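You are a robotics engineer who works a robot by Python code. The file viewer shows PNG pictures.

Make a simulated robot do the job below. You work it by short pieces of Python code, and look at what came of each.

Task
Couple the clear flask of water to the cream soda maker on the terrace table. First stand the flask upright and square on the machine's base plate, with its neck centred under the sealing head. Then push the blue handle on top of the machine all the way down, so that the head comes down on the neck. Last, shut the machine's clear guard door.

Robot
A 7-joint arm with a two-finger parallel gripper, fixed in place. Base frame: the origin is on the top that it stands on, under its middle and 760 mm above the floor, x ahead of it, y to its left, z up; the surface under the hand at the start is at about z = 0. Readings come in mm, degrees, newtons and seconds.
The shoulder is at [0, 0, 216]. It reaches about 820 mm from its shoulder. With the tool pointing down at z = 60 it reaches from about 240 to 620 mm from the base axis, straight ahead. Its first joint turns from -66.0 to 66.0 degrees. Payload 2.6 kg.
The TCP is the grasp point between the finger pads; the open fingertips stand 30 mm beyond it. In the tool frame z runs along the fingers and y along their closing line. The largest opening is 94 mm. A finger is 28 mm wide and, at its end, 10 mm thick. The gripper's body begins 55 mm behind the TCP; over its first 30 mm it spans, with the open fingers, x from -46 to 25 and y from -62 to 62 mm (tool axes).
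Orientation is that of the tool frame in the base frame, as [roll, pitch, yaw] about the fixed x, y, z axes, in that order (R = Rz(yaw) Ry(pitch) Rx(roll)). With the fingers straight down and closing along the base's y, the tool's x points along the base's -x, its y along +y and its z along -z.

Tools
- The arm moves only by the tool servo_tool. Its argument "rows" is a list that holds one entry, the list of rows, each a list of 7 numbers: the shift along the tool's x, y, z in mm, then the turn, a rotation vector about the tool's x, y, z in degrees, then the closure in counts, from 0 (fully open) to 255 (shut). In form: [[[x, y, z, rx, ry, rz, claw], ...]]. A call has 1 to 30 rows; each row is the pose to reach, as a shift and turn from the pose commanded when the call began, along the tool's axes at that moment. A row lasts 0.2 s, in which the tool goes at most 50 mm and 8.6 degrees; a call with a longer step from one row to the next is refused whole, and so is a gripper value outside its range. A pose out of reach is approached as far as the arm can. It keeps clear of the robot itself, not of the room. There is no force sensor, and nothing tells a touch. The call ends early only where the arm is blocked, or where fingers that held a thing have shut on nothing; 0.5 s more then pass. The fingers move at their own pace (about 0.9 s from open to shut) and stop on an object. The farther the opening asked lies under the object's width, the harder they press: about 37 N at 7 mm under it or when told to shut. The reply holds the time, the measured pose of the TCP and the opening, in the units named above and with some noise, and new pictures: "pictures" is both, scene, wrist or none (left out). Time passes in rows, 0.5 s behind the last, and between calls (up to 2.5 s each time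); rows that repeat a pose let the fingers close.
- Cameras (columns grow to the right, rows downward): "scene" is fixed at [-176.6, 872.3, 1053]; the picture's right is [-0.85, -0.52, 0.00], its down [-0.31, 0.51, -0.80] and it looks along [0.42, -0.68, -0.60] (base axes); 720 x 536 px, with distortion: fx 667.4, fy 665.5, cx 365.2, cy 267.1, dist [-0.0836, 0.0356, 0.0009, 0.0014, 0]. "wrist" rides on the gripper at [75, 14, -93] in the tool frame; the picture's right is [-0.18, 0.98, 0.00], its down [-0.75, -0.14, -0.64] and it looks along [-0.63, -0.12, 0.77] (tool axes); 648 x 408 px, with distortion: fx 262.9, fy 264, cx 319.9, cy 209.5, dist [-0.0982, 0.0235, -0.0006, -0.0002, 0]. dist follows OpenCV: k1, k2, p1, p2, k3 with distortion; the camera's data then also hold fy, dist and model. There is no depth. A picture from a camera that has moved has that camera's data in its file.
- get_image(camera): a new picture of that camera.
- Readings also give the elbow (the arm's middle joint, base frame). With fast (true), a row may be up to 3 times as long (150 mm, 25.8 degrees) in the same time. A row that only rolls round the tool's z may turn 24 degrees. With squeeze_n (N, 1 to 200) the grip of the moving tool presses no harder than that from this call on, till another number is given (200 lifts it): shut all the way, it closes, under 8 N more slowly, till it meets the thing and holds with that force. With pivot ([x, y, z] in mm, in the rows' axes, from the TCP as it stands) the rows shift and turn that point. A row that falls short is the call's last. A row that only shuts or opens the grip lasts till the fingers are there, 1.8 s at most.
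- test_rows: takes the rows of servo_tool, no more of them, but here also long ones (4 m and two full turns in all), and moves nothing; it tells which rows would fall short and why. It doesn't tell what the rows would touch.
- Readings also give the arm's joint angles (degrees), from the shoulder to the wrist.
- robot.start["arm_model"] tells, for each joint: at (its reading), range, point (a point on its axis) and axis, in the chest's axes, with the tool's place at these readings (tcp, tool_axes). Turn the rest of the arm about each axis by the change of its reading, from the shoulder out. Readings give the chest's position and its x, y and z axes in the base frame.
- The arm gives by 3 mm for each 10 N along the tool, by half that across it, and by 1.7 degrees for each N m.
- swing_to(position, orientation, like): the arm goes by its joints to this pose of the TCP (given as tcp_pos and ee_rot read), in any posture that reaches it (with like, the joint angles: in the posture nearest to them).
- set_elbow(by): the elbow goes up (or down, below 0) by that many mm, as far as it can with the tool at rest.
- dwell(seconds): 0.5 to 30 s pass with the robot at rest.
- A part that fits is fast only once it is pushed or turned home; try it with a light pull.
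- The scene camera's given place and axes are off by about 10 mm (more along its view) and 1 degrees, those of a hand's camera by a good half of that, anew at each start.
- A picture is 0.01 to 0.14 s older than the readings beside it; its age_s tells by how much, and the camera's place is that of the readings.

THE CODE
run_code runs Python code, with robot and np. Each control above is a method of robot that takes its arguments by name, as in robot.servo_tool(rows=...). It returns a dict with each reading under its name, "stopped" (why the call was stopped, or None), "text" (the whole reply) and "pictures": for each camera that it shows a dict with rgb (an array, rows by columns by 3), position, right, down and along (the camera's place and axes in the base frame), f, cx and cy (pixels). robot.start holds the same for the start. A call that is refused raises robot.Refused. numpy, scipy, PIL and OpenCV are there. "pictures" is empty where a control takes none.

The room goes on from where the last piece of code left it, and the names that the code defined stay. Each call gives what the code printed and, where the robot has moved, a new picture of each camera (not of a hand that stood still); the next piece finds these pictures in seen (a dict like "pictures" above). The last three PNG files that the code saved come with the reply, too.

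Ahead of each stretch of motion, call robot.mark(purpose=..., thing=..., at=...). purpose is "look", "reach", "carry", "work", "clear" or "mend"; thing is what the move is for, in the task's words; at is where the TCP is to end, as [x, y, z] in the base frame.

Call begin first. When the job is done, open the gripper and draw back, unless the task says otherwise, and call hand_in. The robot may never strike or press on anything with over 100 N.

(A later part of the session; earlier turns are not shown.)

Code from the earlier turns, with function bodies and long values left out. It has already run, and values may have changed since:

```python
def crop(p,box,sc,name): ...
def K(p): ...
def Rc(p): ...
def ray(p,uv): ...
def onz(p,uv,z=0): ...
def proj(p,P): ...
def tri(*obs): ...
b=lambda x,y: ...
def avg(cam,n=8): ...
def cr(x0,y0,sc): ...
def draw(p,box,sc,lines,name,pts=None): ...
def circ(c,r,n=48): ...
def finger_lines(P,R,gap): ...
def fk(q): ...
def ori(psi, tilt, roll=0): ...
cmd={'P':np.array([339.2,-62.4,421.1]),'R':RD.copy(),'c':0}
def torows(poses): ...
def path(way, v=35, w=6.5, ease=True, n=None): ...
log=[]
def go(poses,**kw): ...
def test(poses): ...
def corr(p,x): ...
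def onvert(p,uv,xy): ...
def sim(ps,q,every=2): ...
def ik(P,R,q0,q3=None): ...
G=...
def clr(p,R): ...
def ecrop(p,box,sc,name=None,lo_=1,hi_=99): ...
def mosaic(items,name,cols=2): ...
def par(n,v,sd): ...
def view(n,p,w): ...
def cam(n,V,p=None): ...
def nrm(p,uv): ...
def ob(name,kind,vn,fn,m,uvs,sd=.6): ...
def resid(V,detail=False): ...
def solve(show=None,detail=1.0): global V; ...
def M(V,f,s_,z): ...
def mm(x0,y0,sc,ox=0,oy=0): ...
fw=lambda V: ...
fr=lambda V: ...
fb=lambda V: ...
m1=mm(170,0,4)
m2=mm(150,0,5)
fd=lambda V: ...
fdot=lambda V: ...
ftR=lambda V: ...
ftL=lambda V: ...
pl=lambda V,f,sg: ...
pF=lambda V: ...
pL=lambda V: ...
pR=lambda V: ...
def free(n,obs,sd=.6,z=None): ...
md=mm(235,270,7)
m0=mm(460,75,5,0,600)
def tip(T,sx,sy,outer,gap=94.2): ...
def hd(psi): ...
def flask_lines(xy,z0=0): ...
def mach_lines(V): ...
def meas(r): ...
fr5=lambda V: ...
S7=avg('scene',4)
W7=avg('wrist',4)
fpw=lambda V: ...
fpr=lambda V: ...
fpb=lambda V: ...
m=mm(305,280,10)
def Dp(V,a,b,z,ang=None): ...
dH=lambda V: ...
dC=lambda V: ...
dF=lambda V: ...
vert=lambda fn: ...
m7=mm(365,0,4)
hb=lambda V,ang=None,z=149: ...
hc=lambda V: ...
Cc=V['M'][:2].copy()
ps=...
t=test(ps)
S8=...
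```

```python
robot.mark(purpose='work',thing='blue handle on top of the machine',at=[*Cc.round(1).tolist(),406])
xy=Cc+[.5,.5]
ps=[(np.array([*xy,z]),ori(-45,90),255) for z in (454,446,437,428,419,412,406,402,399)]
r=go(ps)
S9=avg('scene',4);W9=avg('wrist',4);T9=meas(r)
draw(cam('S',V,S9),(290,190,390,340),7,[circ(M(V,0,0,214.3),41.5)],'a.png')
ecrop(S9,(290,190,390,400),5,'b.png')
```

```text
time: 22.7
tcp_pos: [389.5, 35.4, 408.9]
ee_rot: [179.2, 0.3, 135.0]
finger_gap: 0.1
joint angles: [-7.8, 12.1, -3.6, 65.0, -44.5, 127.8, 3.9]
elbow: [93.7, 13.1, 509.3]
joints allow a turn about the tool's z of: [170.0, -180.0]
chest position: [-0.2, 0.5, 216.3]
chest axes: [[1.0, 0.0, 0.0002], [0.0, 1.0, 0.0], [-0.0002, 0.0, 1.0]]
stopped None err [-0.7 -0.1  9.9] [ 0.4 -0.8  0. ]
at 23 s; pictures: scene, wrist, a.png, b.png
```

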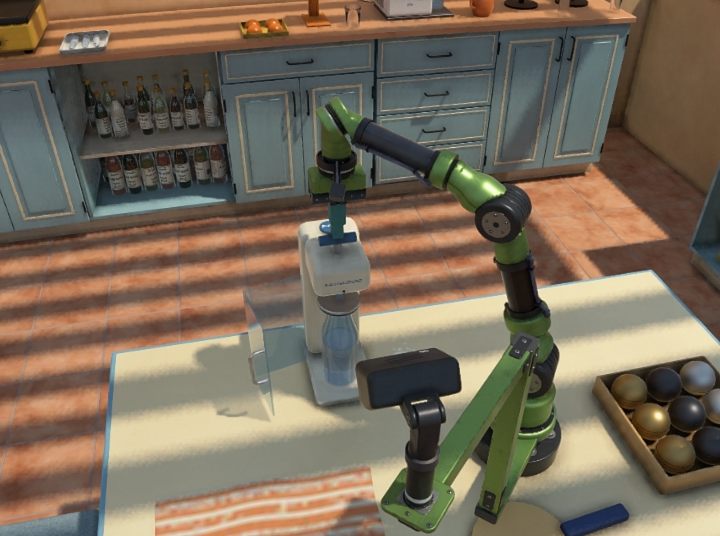

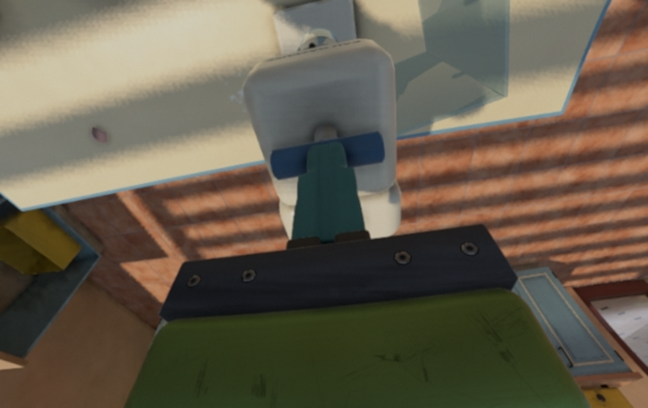

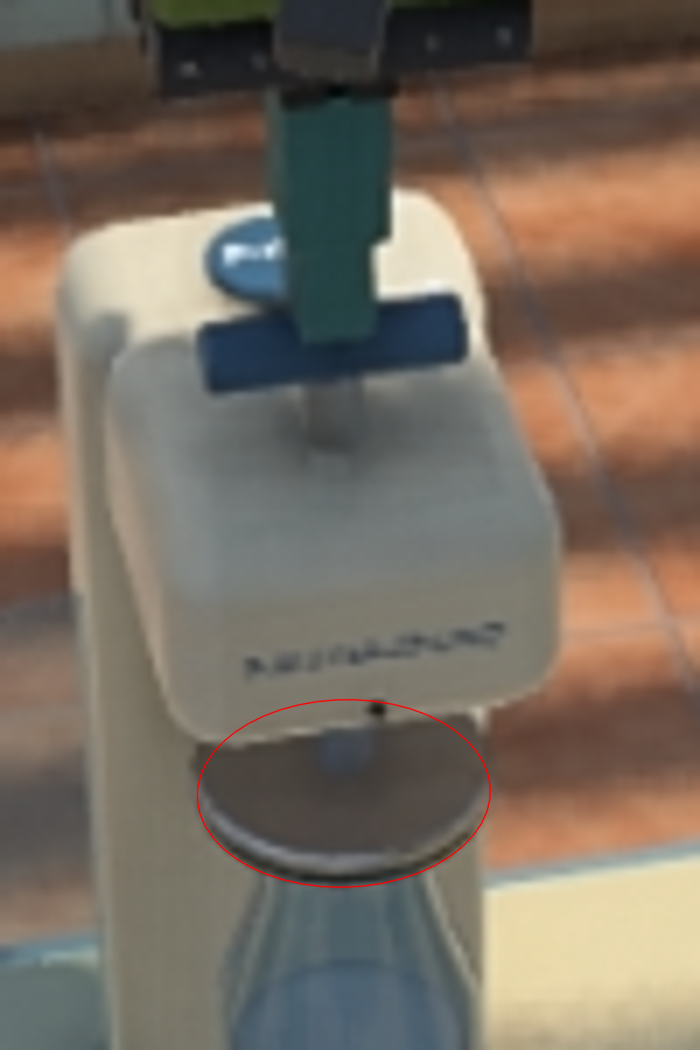

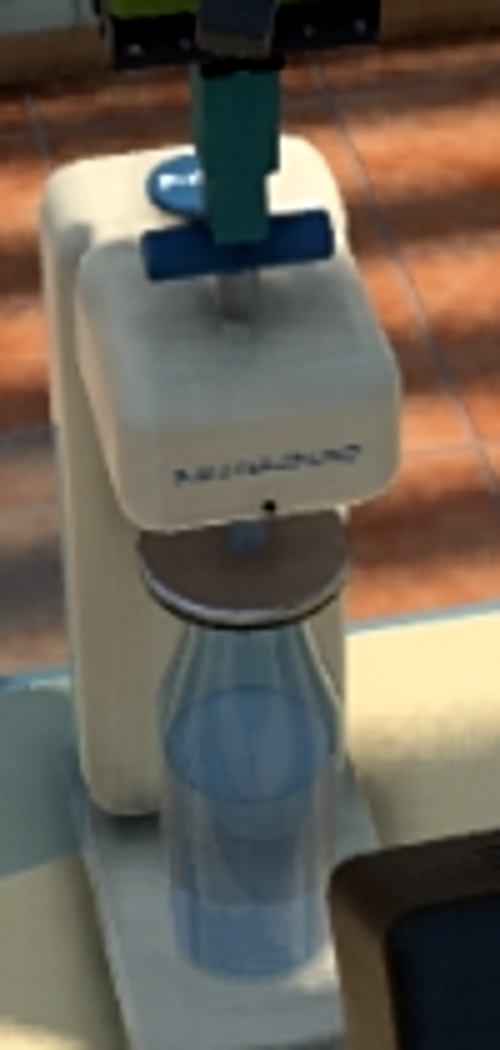

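```python
r=go([(np.array([*xy,z]),ori(-45,90),255) for z in (397,395)])
S10=avg('scene',4)
mosaic([(S8,(305,205,380,325),6),(S9,(305,205,380,325),6),(S10,(305,205,380,325),6)],'a.png',3)
```

```text
time: 23.4
tcp_pos: [389.3, 35.5, 408.8]
ee_rot: [179.1, 0.7, 134.9]
finger_gap: 0.1
joint angles: [-7.9, 11.8, -3.6, 65.5, -44.1, 126.9, 4.6]
elbow: [91.1, 11.0, 514.7]
joints allow a turn about the tool's z of: [170.0, -180.0]
chest position: [-0.2, 0.5, 216.3]
chest axes: [[1.0, 0.0, 0.0003], [0.0, 1.0, 0.0], [-0.0003, 0.0, 1.0]]
stopped None err [-0.9  0.  13.8] [ 0.1 -1.1 -0.1]
at 23 s; pictures: scene, wrist, a.png
```

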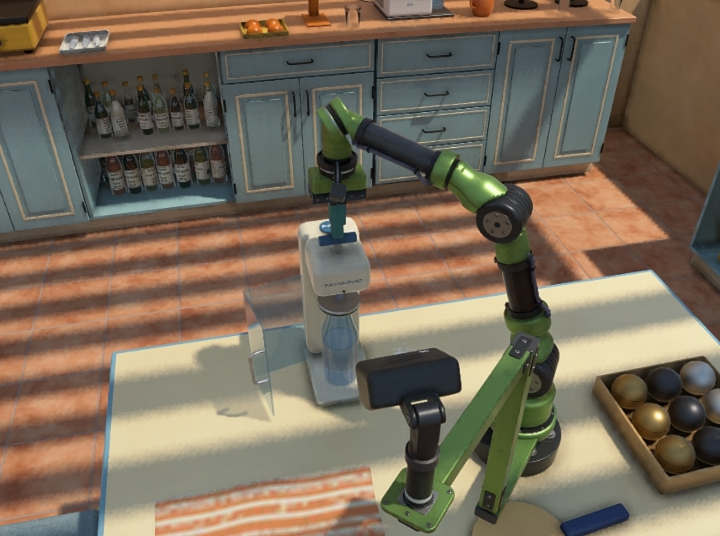

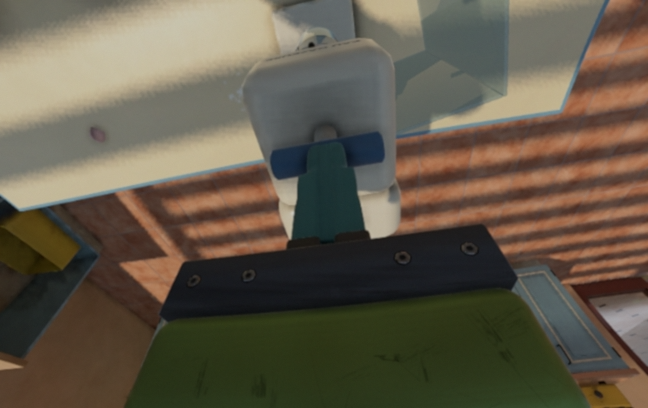

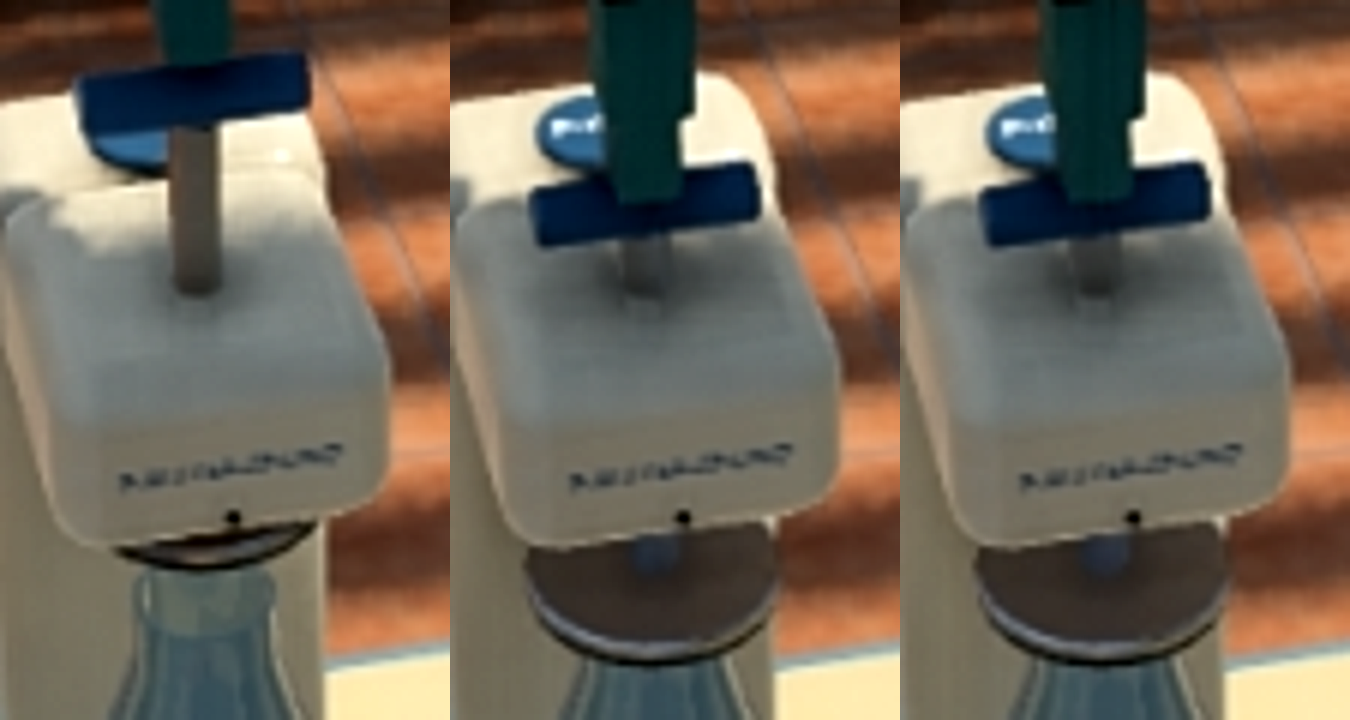

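```python
def cl(gap): return 255*(1-gap/94.2)
def dpose(ang,psi,back=16,tilt=12,z=148):
    R=ori(psi,tilt);return hb(V,ang,z)-back*R[:,2]
gp=dpose(None,-50);pp=dpose(None,-50,60)
robot.mark(purpose='clear',thing='blue handle on top of the machine',at=[*xy.round(1).tolist(),440])
ps=path([(*cmd['P'],-45,90,0,255),(*xy,432,-45,90,0,255),(380,75,448,-45,84,0,255),(378,190,400,-47,62,0,cl(17)),(398,285,280,-49,32,0,cl(17)),(*pp,-50,12,0,cl(17))],v=34,w=6)
q=sim(ps,log[-1]['joint angles'],4)
dl=np.array([Dp(V,V['D'][3],b_,z) for b_ in np.linspace(0,121,8) for z in np.linspace(20,258,15)])
Gn=G.copy();Gn[:24,1]*=26/60
print('door clearance',min(np.linalg.norm((P+Gn@R.T)[:,None]-dl,axis=2).min() for P,R,c in ps))
t=test(ps+[(gp,ori(-50,12),200)]+[(dpose(a_,-42-a_/10),ori(-42-a_/10,12),200) for a_ in (60,40,20,0)]+[(dpose(0,-42,90),ori(-42,12),200)])
if 'every row' in t['text']:
    robot.mark(purpose='reach',thing="handle of the machine's clear guard door",at=gp.round(1).tolist())
    r=go(ps)
    S11=avg('scene',4);W11=avg('wrist',4);T11=meas(r)
    view('W11',W11,1);V['dW11']=np.zeros(6)
    def door_lines(ang=None):
        L1,L2,zt=V['D'][3:];o=L1+V['H'][1];h=V['H'][0]
        return [[Dp(V,*x,ang) for x in [(0,0,20),(0,0,zt),(L1,0,zt),(L1,L2,zt),(L1,L2,20),(L1,0,20),(L1,0,zt)]],[Dp(V,*x,ang) for x in [(L1,h,108),(o,h,108),(o,h,188),(L1,h,188)]]]
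    draw(cam('W11',V),(100,0,500,290),3,door_lines()+[circ(M(V,0,0,214.3),41.5)],'a.png')
    mosaic([(S10,(305,205,380,325),6),(S11,(305,205,380,325),6)],'b.png',2)
```

```text
0 [390.2  35.5 409.2] [ -8.  13.  -4.  64. -46. 129.   3.] 0.0 el [ 95.  12. 512.] wr [390.  36. 609.]
4 [378.6 127.4 435.3] [-24.  12.   3.  62. -60. 126.  23.] 0.0 el [ 82.  37. 514.] wr [342. 165. 628.]
8 [381.6 235.2 364.3] [-42.  20.   8.  71. -79. 115.  58.] 0.0 el [ 96.  92. 497.] wr [297. 328. 520.]
12 [401.8 284.9 261.4] [-53.  37.   4.  75. -98. 114.  79.] 0.0 el [124. 169. 446.] wr [287. 418. 356.]
16 [426.6 269.1 160.5] [ -55.   52.   -1.   78. -108.  113.   96.] 0.0 el [151. 215. 383.] wr [301. 419. 202.]
door clearance 20.2185224964436
23 every row is in reach
time: 27.2
tcp_pos: [427.8, 268.2, 161.5]
ee_rot: [-179.8, 78.2, 130.3]
finger_gap: 16.6
joint angles: [-54.9, 52.5, -1.1, 78.3, -108.0, 112.5, 95.6]
elbow: [152.5, 214.8, 383.1]
joints allow a turn about the tool's z of: [80.0, -270.0]
chest position: [-0.2, 0.5, 216.3]
chest axes: [[1.0, 0.0, 0.0], [0.0, 1.0, 0.0], [0.0, 0.0, 1.0]]
stopped None err [ 1.2 -0.9  1. ] [-0.2 -0.1  0.1]
at 27 s; pictures: scene, wrist, a.png, b.png
```

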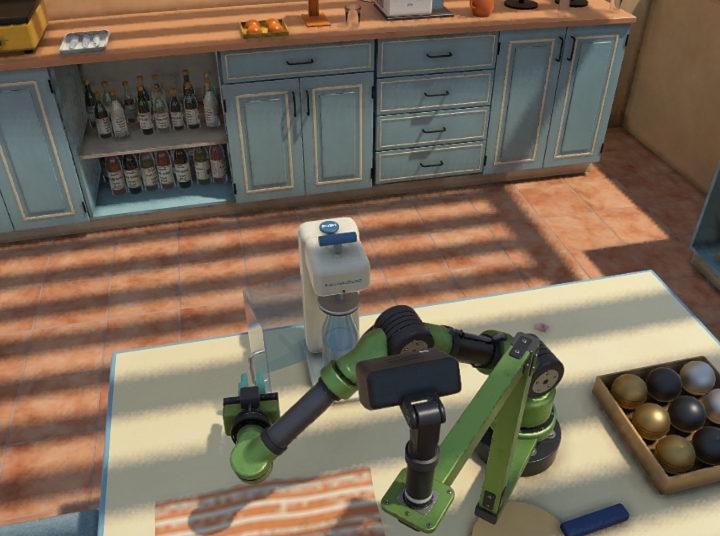

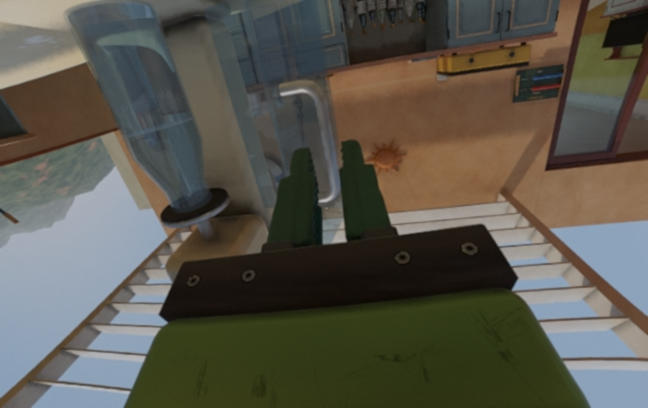

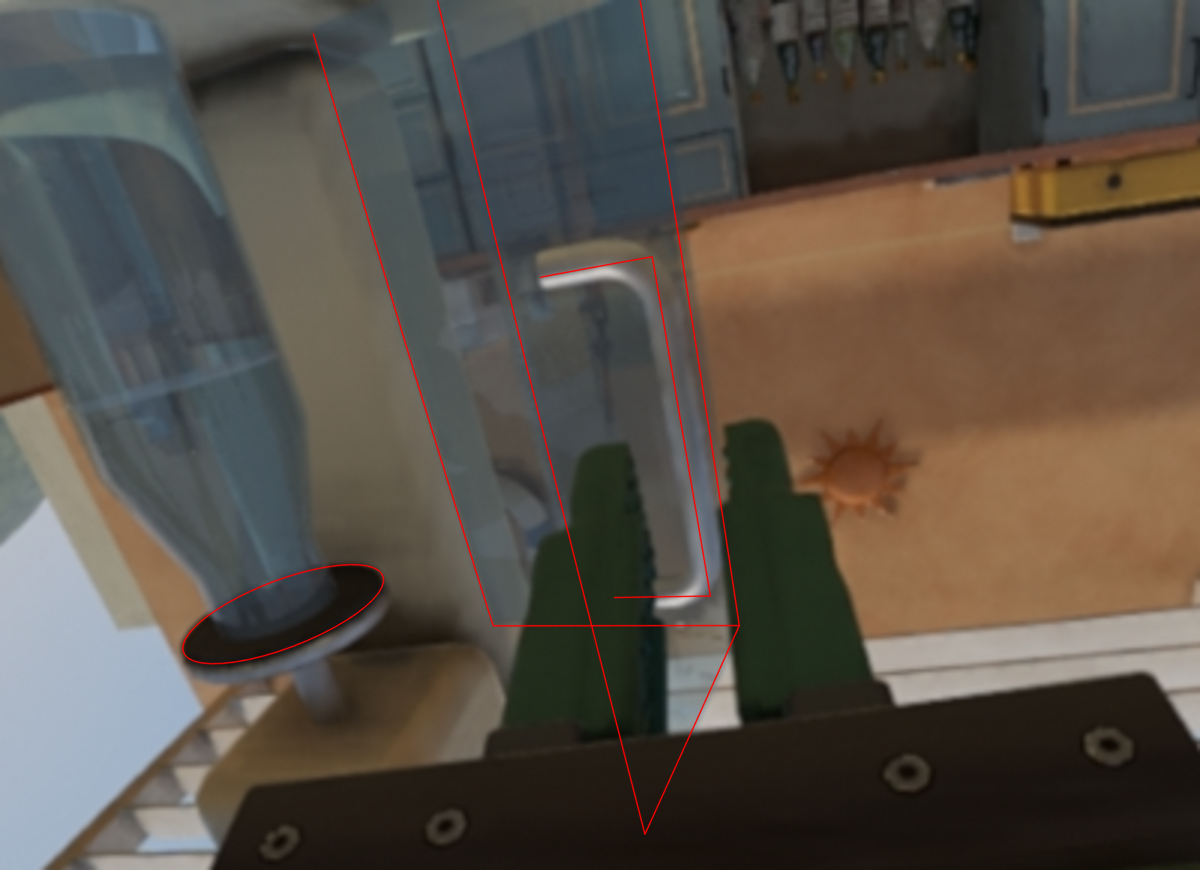

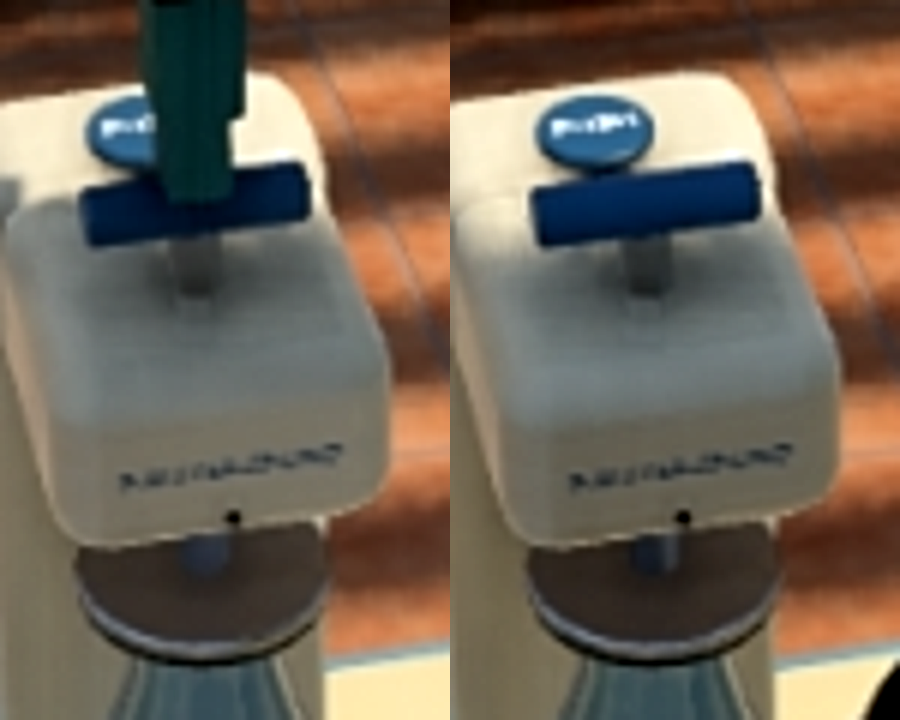

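```python
gp=dpose(None,-50,17)+np.r_[0.5*hd(40),0]
ps=path([(*cmd['P'],-50,12,0,cl(17)),(*gp,-50,12,0,cl(17))],n=5)
ps+=[(gp,ori(-50,12),255)]
r=go(ps,squeeze_n=12)
S12=avg('scene',4);W12=avg('wrist',4);T12=meas(r)
view('W12',W12,1);V['dW12']=np.zeros(6)
draw(cam('W12',V),(100,0,500,290),3,door_lines(),'a.png')
draw(cam('S',V,S12),(215,270,335,440),6,door_lines()[1:],'b.png')
```

```text
time: 29.6
tcp_pos: [455.4, 236.7, 151.9]
ee_rot: [177.4, 78.0, 127.5]
finger_gap: 7.7
joint angles: [-50.1, 52.2, -0.8, 80.9, -108.4, 107.0, 100.3]
elbow: [169.2, 204.7, 385.1]
joints allow a turn about the tool's z of: [90.0, -270.0]
chest position: [-0.2, 0.5, 216.3]
chest axes: [[1.0, 0.0, 0.0], [0.0, 1.0, 0.0], [0.0, 0.0, 1.0]]
stopped None err [ 1.4 -0.5  0.4] [ 0.3 -0.4  0. ]
at 30 s; pictures: scene, wrist, a.png, b.png
```

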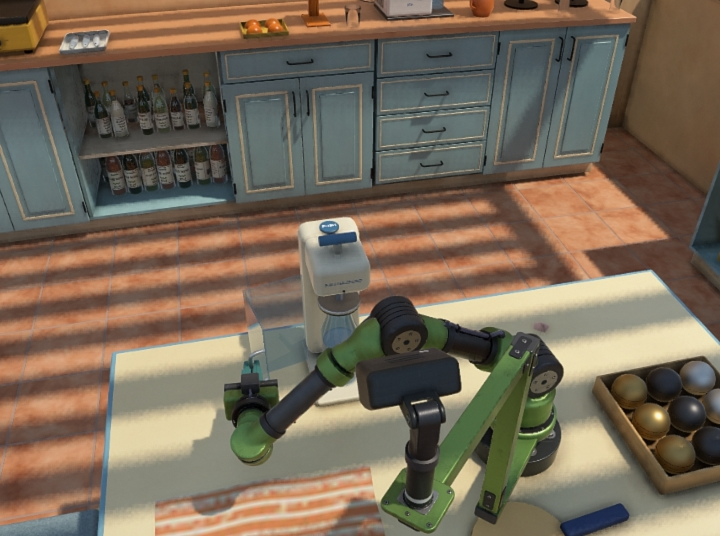

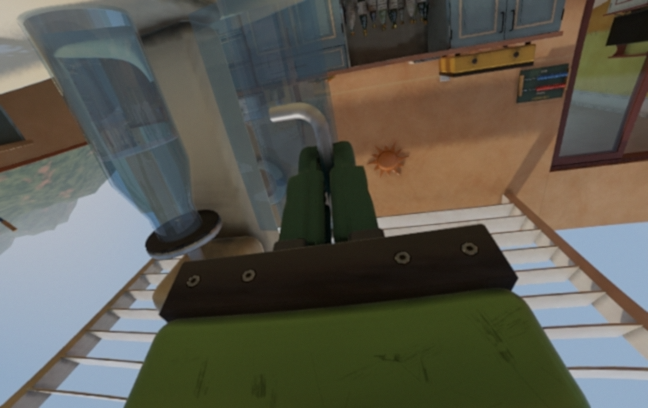

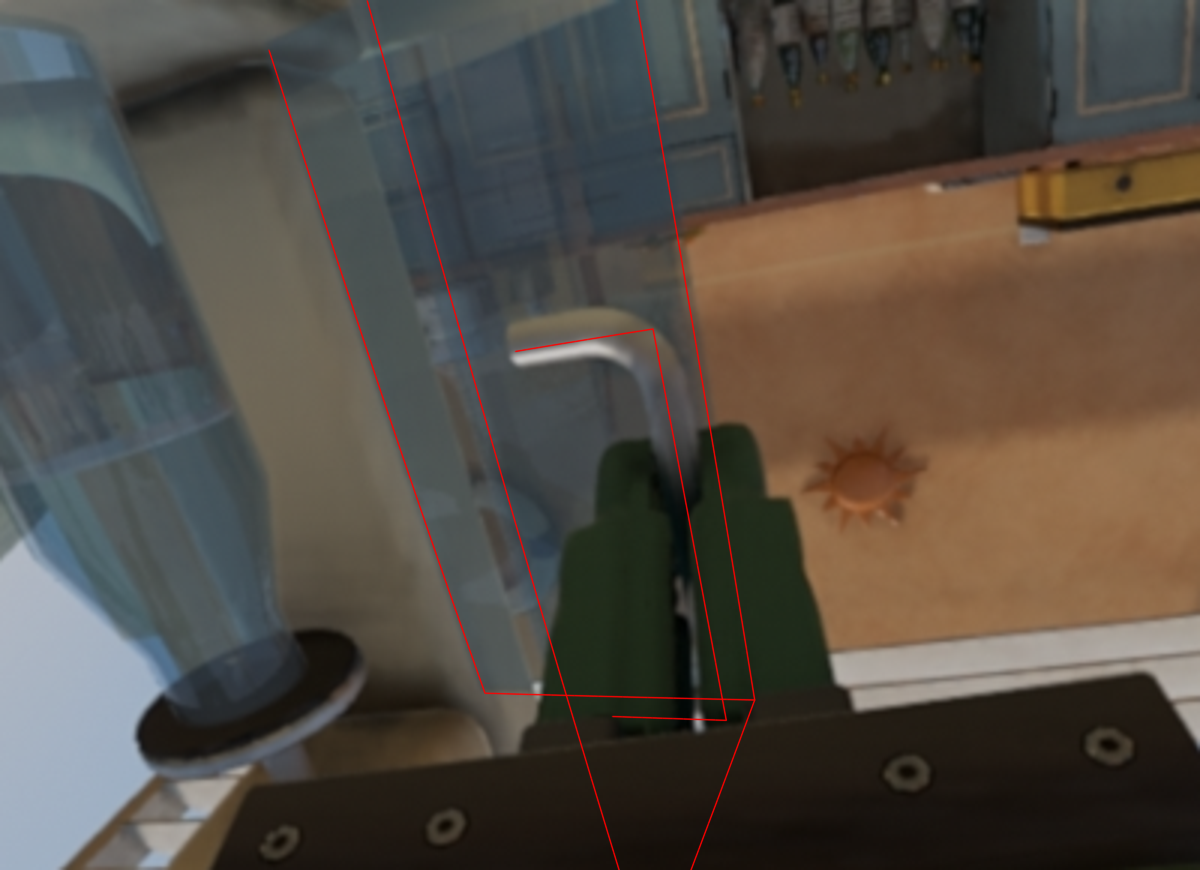

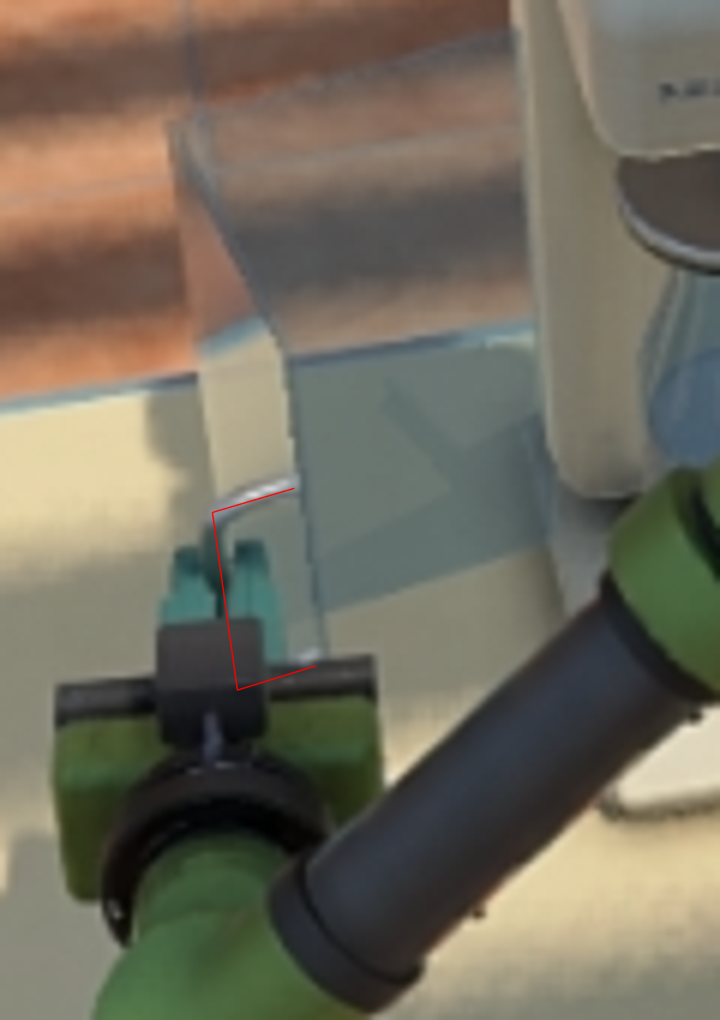

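```python
a0=V['D'][2]
def dstep(a_,c=255,back=16.5):
    psi=-42-8*max(a_,0)/a0;return (dpose(a_,psi,back),ori(psi,12),c)
robot.mark(purpose='work',thing="the machine's clear guard door",at=dstep(0)[0].round(1).tolist())
wt=np.ones(18);wt[[0,-1]]=.3;wt[[1,-2]]=.6;wt[[2,-3]]=.85
ps=[dstep(a_) for a_ in a0+(2.0-a0)*np.cumsum(wt)/wt.sum()]
r=go(ps)
S13=avg('scene',4);W13=avg('wrist',4);T13=meas(r)
view('W13',W13,1);V['dW13']=np.zeros(6)
draw(cam('W13',V),(100,0,500,290),3,door_lines(2),'a.png')
draw(cam('S',V,S13),(280,260,400,430),6,door_lines(0),'b.png')
ecrop(S13,(280,260,400,430),6,'c.png')
```

```text
time: 33.6
tcp_pos: [280.4, 89.6, 150.7]
ee_rot: [179.1, 77.9, 137.1]
finger_gap: 7.6
joint angles: [-49.4, 24.9, 9.4, 141.0, -110.1, 101.8, 135.0]
elbow: [98.2, 122.2, 486.1]
joints allow a turn about the tool's z of: [40.0, -300.0]
chest position: [-0.2, 0.5, 216.3]
chest axes: [[1.0, 0.0, 0.0], [0.0, 1.0, 0.0], [0.0, 0.0, 1.0]]
stopped None err [-1.   0.2 -0.7] [ 0.2 -0.1  0.2]
at 34 s; pictures: scene, wrist, a.png, b.png, c.png
```

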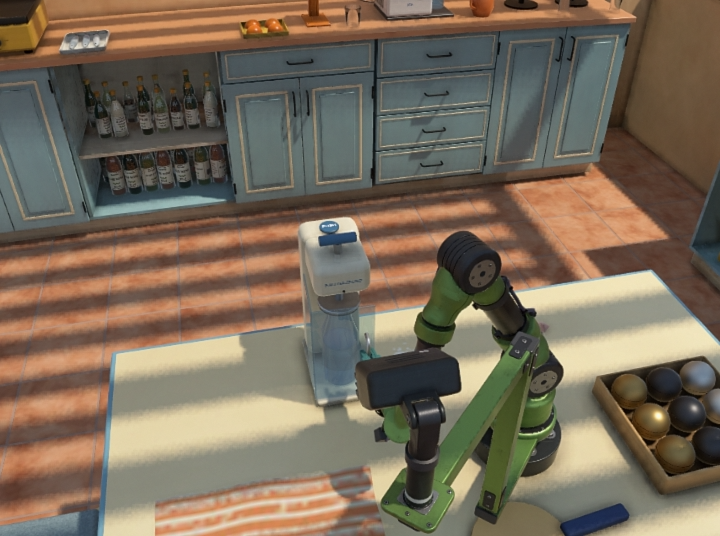

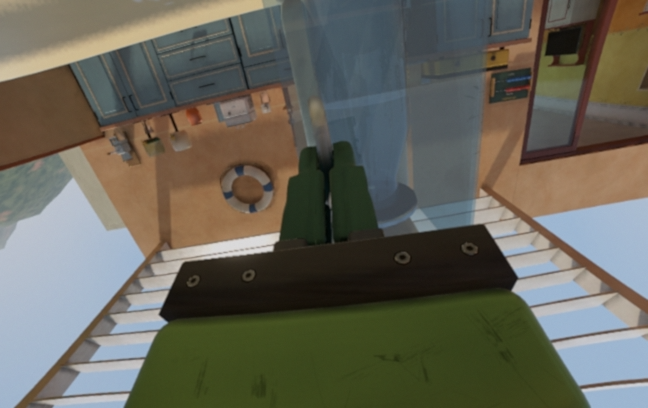

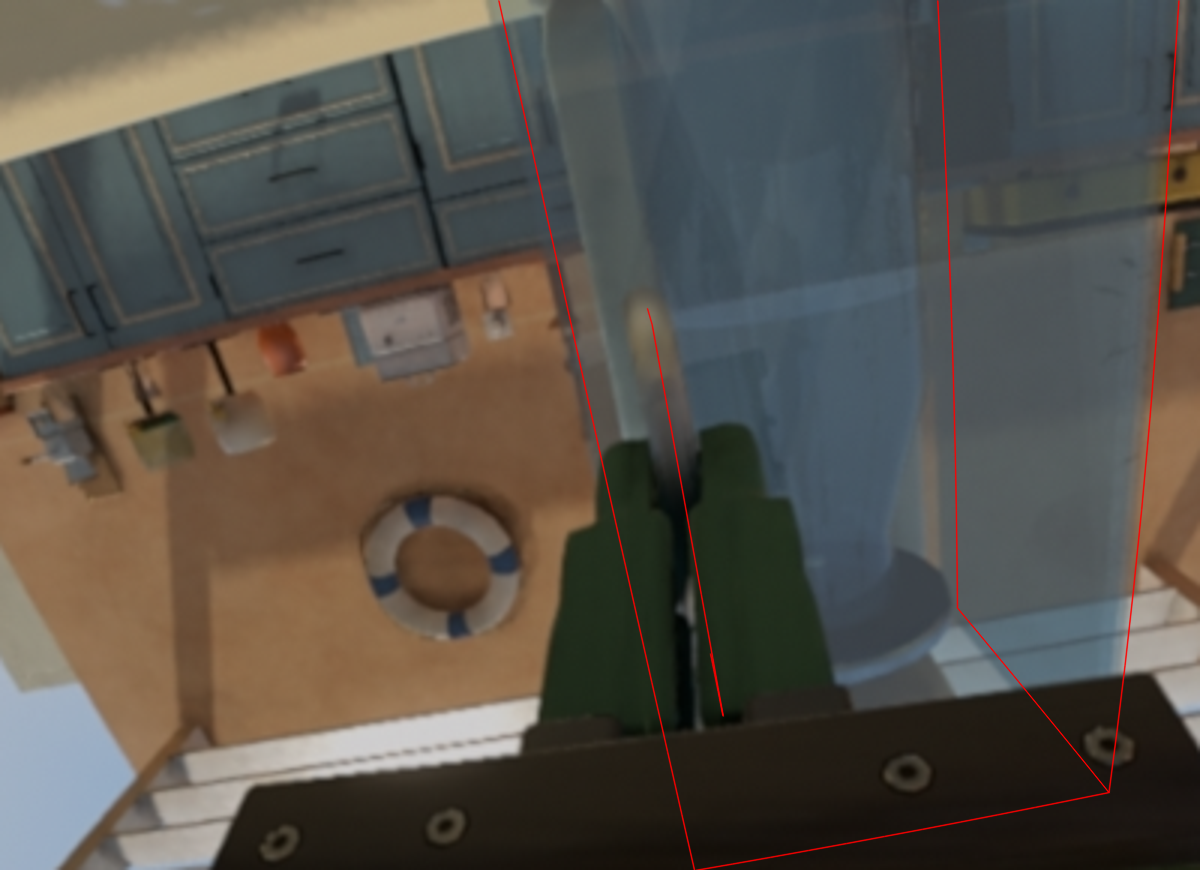

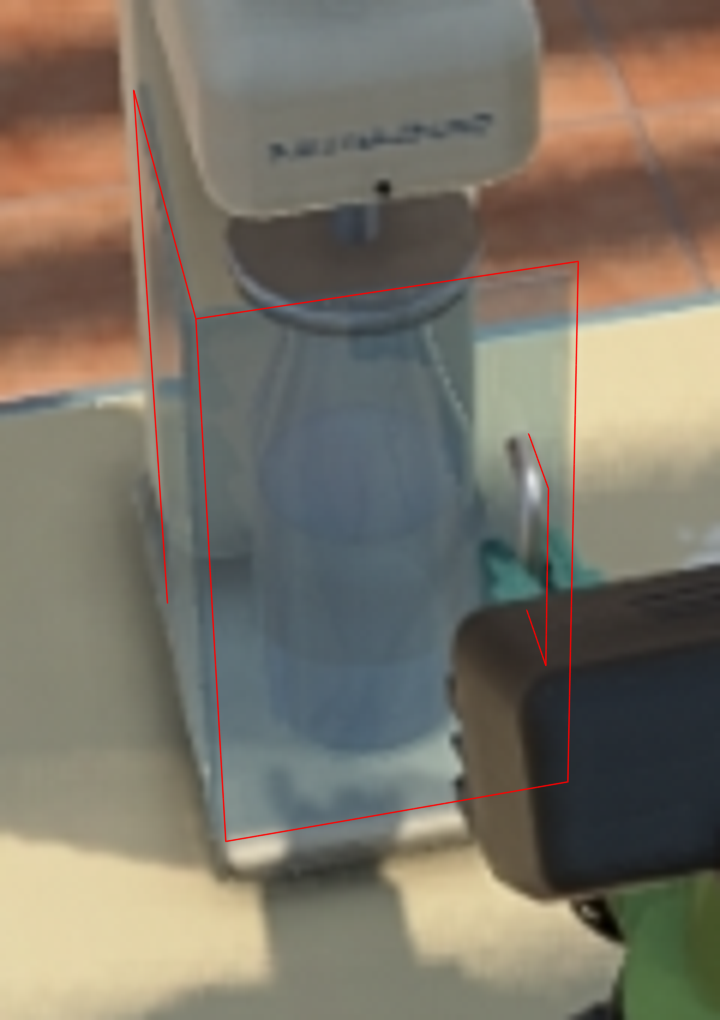

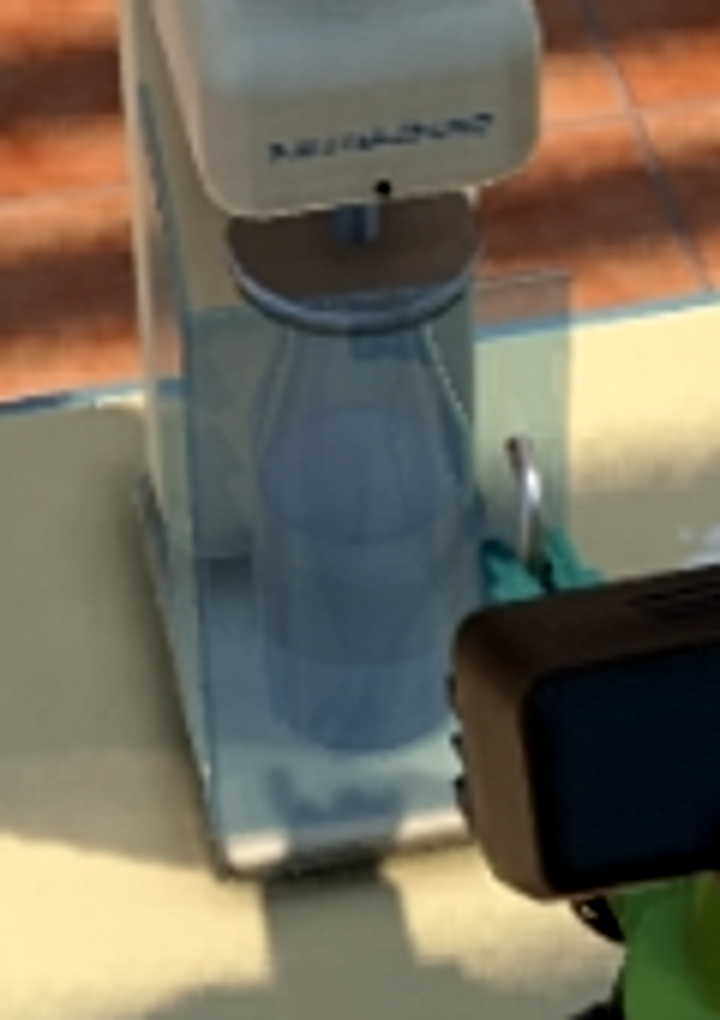

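```python
r=go([dstep(a_) for a_ in (0.8,-0.3,-1.2)])
S14=avg('scene',4);W14=avg('wrist',4);T14=meas(r)
tn=dstep(-1)[0]-dstep(0)[0];print('mm/deg',np.linalg.norm(tn),'lag along closing',-(T14[0]-cmd['P'])@tn/np.linalg.norm(tn),'moved',(T14[0]-T13[0])@tn/np.linalg.norm(tn))
draw(cam('S',V,S14),(280,260,400,430),6,door_lines(0),'b.png')
mosaic([(S13,(290,260,390,420),6),(S14,(290,260,390,420),6)],'c.png',2)
```

```text
time: 34.5
tcp_pos: [279.7, 79.9, 151.6]
ee_rot: [179.4, 78.0, 137.7]
finger_gap: 7.6
joint angles: [-48.7, 24.1, 9.2, 142.8, -110.6, 101.0, 136.2]
elbow: [98.5, 115.3, 485.9]
joints allow a turn about the tool's z of: [40.0, -310.0]
chest position: [-0.2, 0.5, 216.3]
chest axes: [[1.0, 0.0, 0.0], [0.0, 1.0, 0.0], [0.0, 0.0, 1.0]]
stopped None err [-0.   0.5  0.2] [ 0.1 -0.1  0.3]
mm/deg 3.1437159860318387 lag along closing 0.5013706726593701 moved 9.696831082341468
at 34 s; pictures: scene, wrist, b.png, c.png
```

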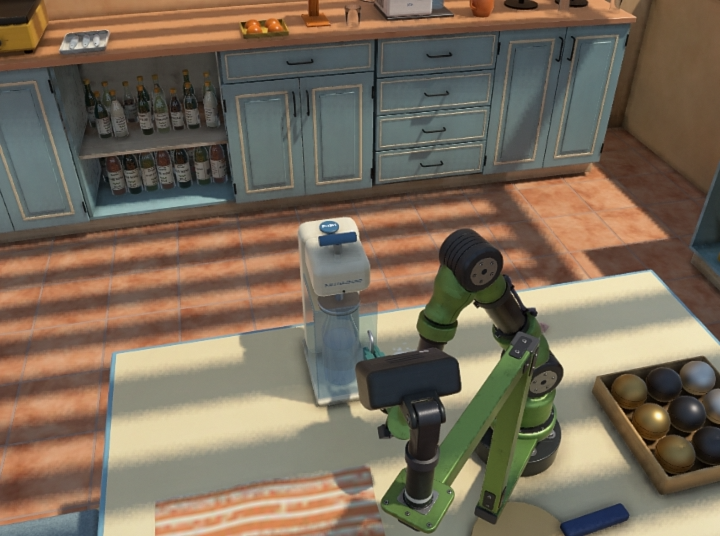

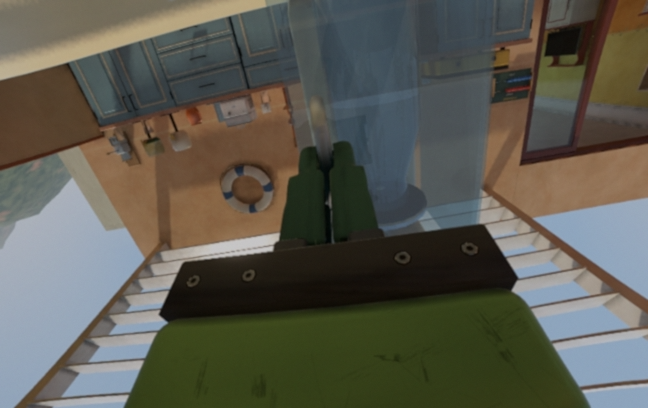

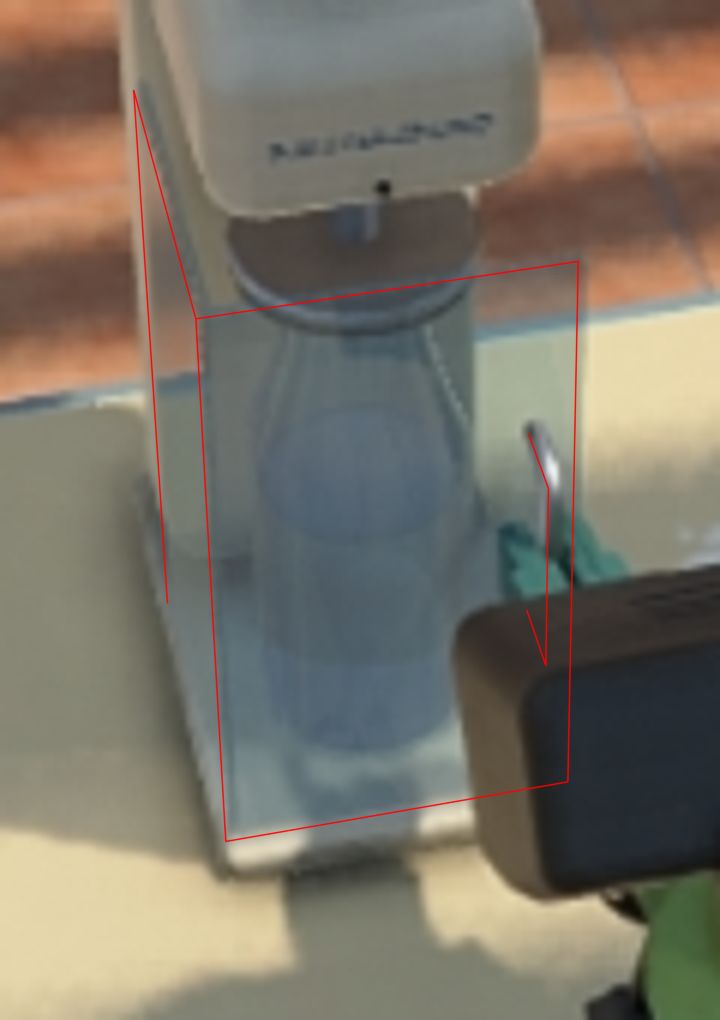

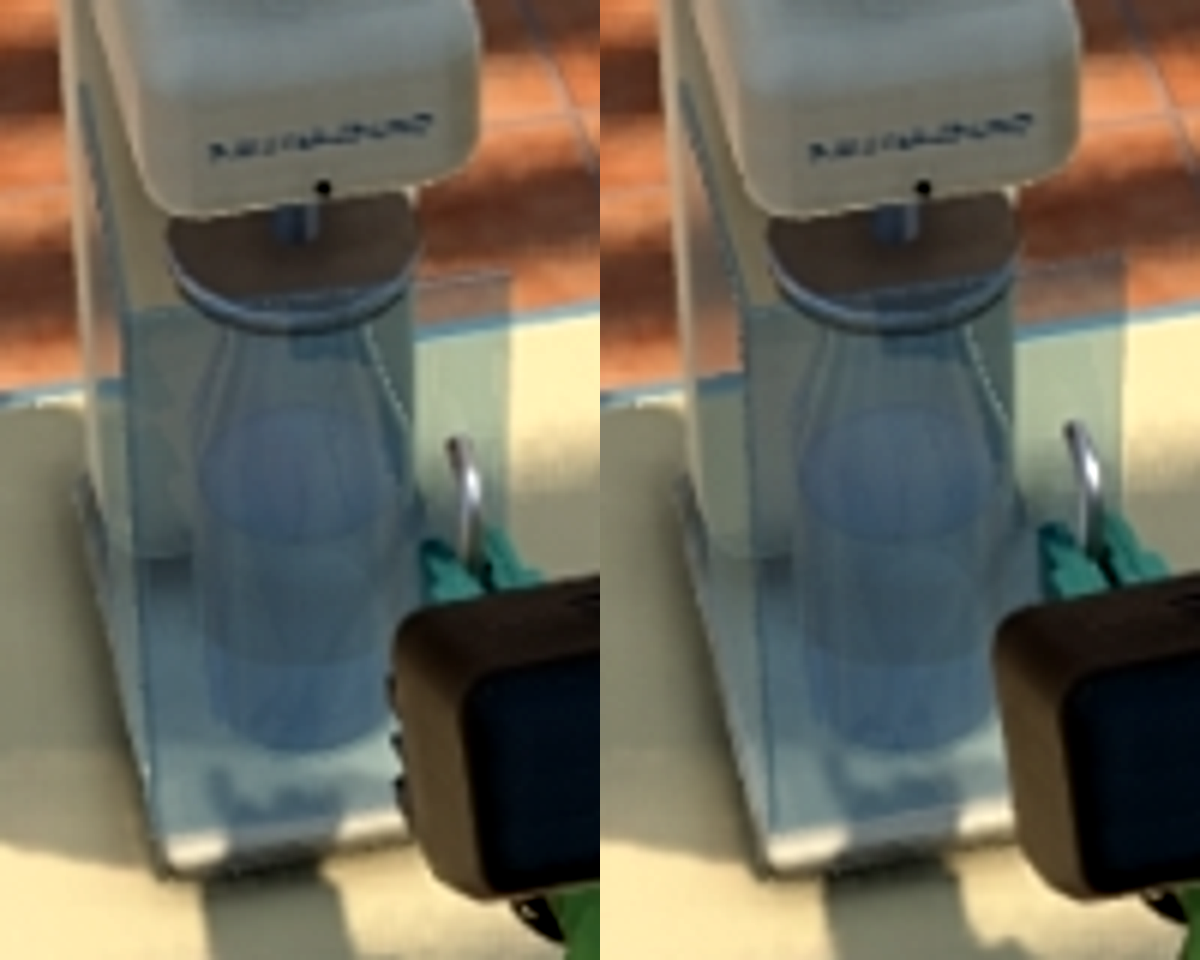

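```python
r=go([dstep(a_) for a_ in (-1.8,-2.3)])
S15=avg('scene',4);W15=avg('wrist',4);T15=meas(r)
print('lag along closing',-(T15[0]-cmd['P'])@tn/np.linalg.norm(tn),'moved',(T15[0]-T14[0])@tn/np.linalg.norm(tn))
mosaic([(S14,(290,260,390,420),6),(S15,(290,260,390,420),6)],'c.png',2)
```

```text
time: 35.1
tcp_pos: [279.3, 79.1, 151.2]
ee_rot: [179.6, 77.8, 137.9]
finger_gap: 7.6
joint angles: [-48.6, 23.9, 9.3, 143.2, -110.7, 100.8, 136.4]
elbow: [92.6, 116.5, 490.3]
joints allow a turn about the tool's z of: [40.0, -310.0]
chest position: [-0.2, 0.5, 216.3]
chest axes: [[1.0, 0.0, 0.0], [0.0, 1.0, 0.0], [0.0, 0.0, 1.0]]
stopped None err [ 0.   3.1 -0.2] [0.2 0.1 0.3]
lag along closing 3.1082562529981774 moved 0.8503698580547877
at 35 s; pictures: scene, wrist, c.png
```

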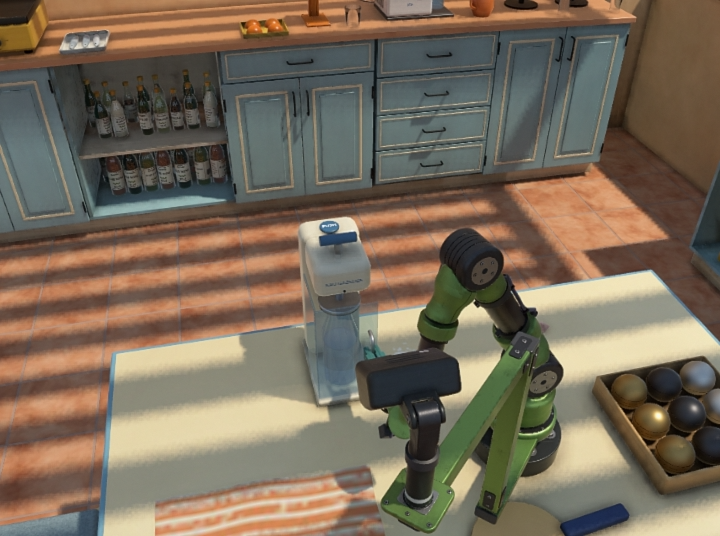

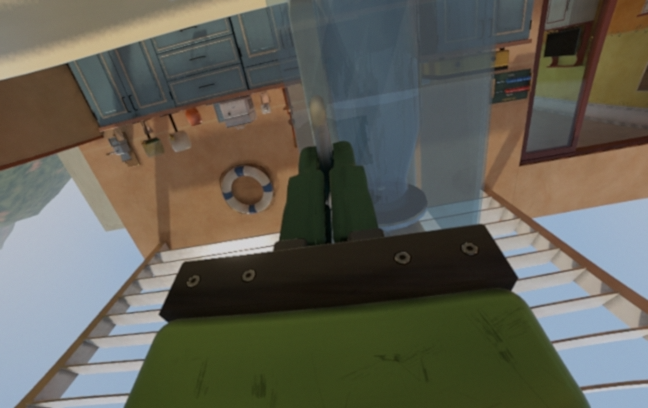

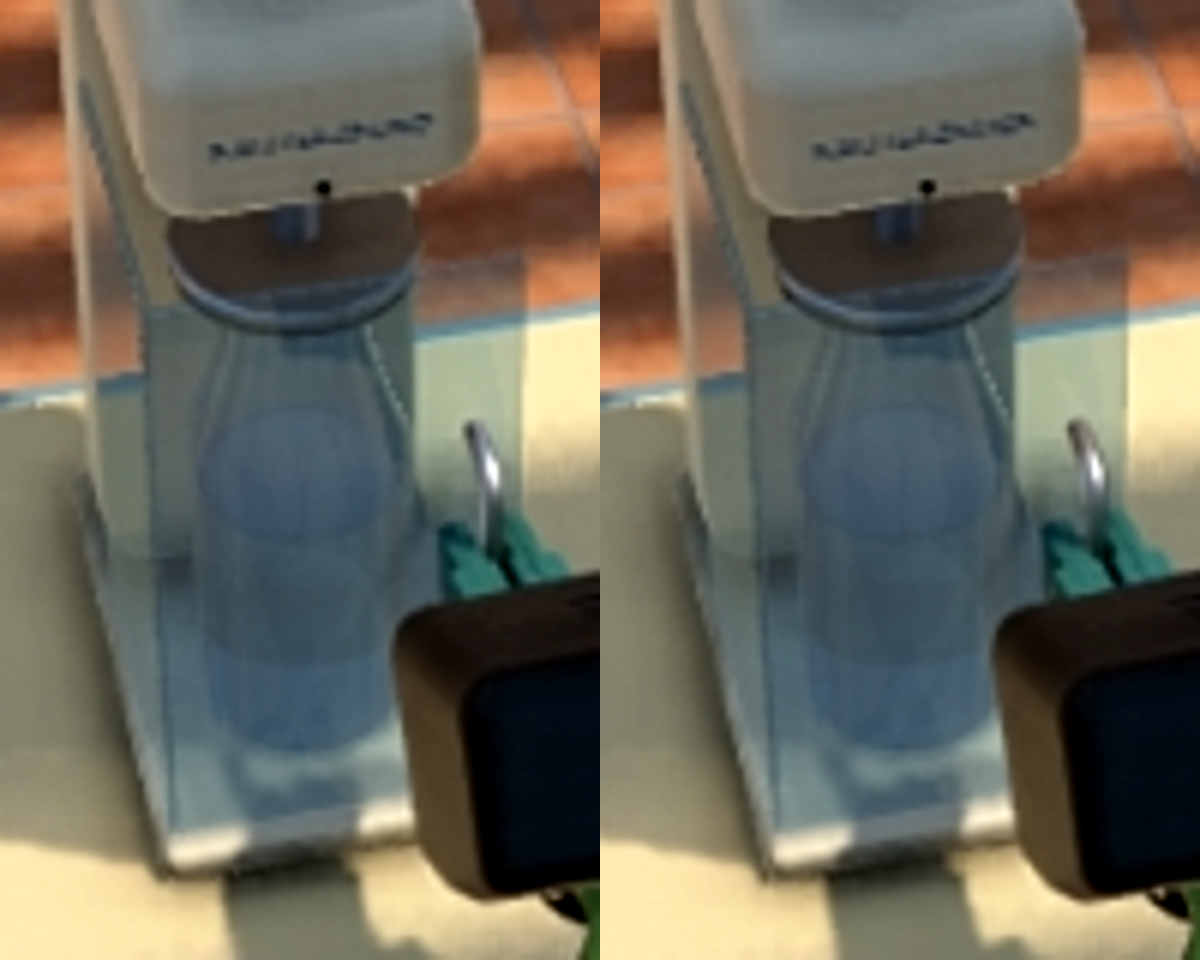

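```python
pe=dstep(-1.5)[0];pb=dstep(-1.5,back=65)[0];pf=np.array([*(pe[:2]-105*hd(-52)),215])
robot.mark(purpose='clear',thing="the machine's clear guard door",at=pf.round(1).tolist())
Rz=ori(-42,12)
ps=[(pe,Rz,255),(pe,Rz,cl(32))]+path([(*pe,-42,12,0,cl(32)),(*pb,-42,12,0,cl(40)),(*pf,-42,25,0,0)],v=22)
sim(ps,log[-1]['joint angles'],4)
t=test(ps)
if 'every row' in t['text']:
    r=go(ps)
    S16=avg('scene',4);W16=avg('wrist',4)
    mosaic([(S15,(290,205,390,420),5),(S16,(290,205,390,420),5)],'a.png',2)
    ecrop(W16,(220,0,480,260),4,'b.png')
```

```text
0 [279.6  78.5 151.4] [ -49.   24.    9.  143. -111.  101.  136.] 0.0 el [ 97. 117. 488.] wr [134. 209. 193.]
4 [247.1 106.9 160. ] [ -54.   23.   13.  141. -105.  107.  132.] 0.0 el [ 81. 123. 490.] wr [102. 238. 201.]
8 [216.2 156.6 208.2] [-57.  10.  19. 133. -92. 108. 114.] 0.0 el [ 38.  74. 516.] wr [ 79. 280. 287.]
9 [214.9 161.2 215. ] [-56.   9.  19. 132. -90. 107. 112.] 0.0 el [ 33.  66. 518.] wr [ 80. 283. 299.]
10 every row is in reach
time: 37.9
tcp_pos: [213.7, 161.5, 214.8]
ee_rot: [179.4, 65.1, 137.6]
finger_gap: 94.1
joint angles: [-52.1, 9.0, 23.7, 131.7, -90.8, 108.0, 112.3]
elbow: [33.6, 65.2, 517.7]
joints allow a turn about the tool's z of: [60.0, -280.0]
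chest position: [-0.2, 0.5, 216.3]
chest axes: [[1.0, 0.0, 0.0], [0.0, 1.0, 0.0], [0.0, 0.0, 1.0]]
stopped None err [-1.2  0.3 -0.2] [ 0.1 -0.2  0.1]
at 38 s; pictures: scene, wrist, a.png, b.png
```

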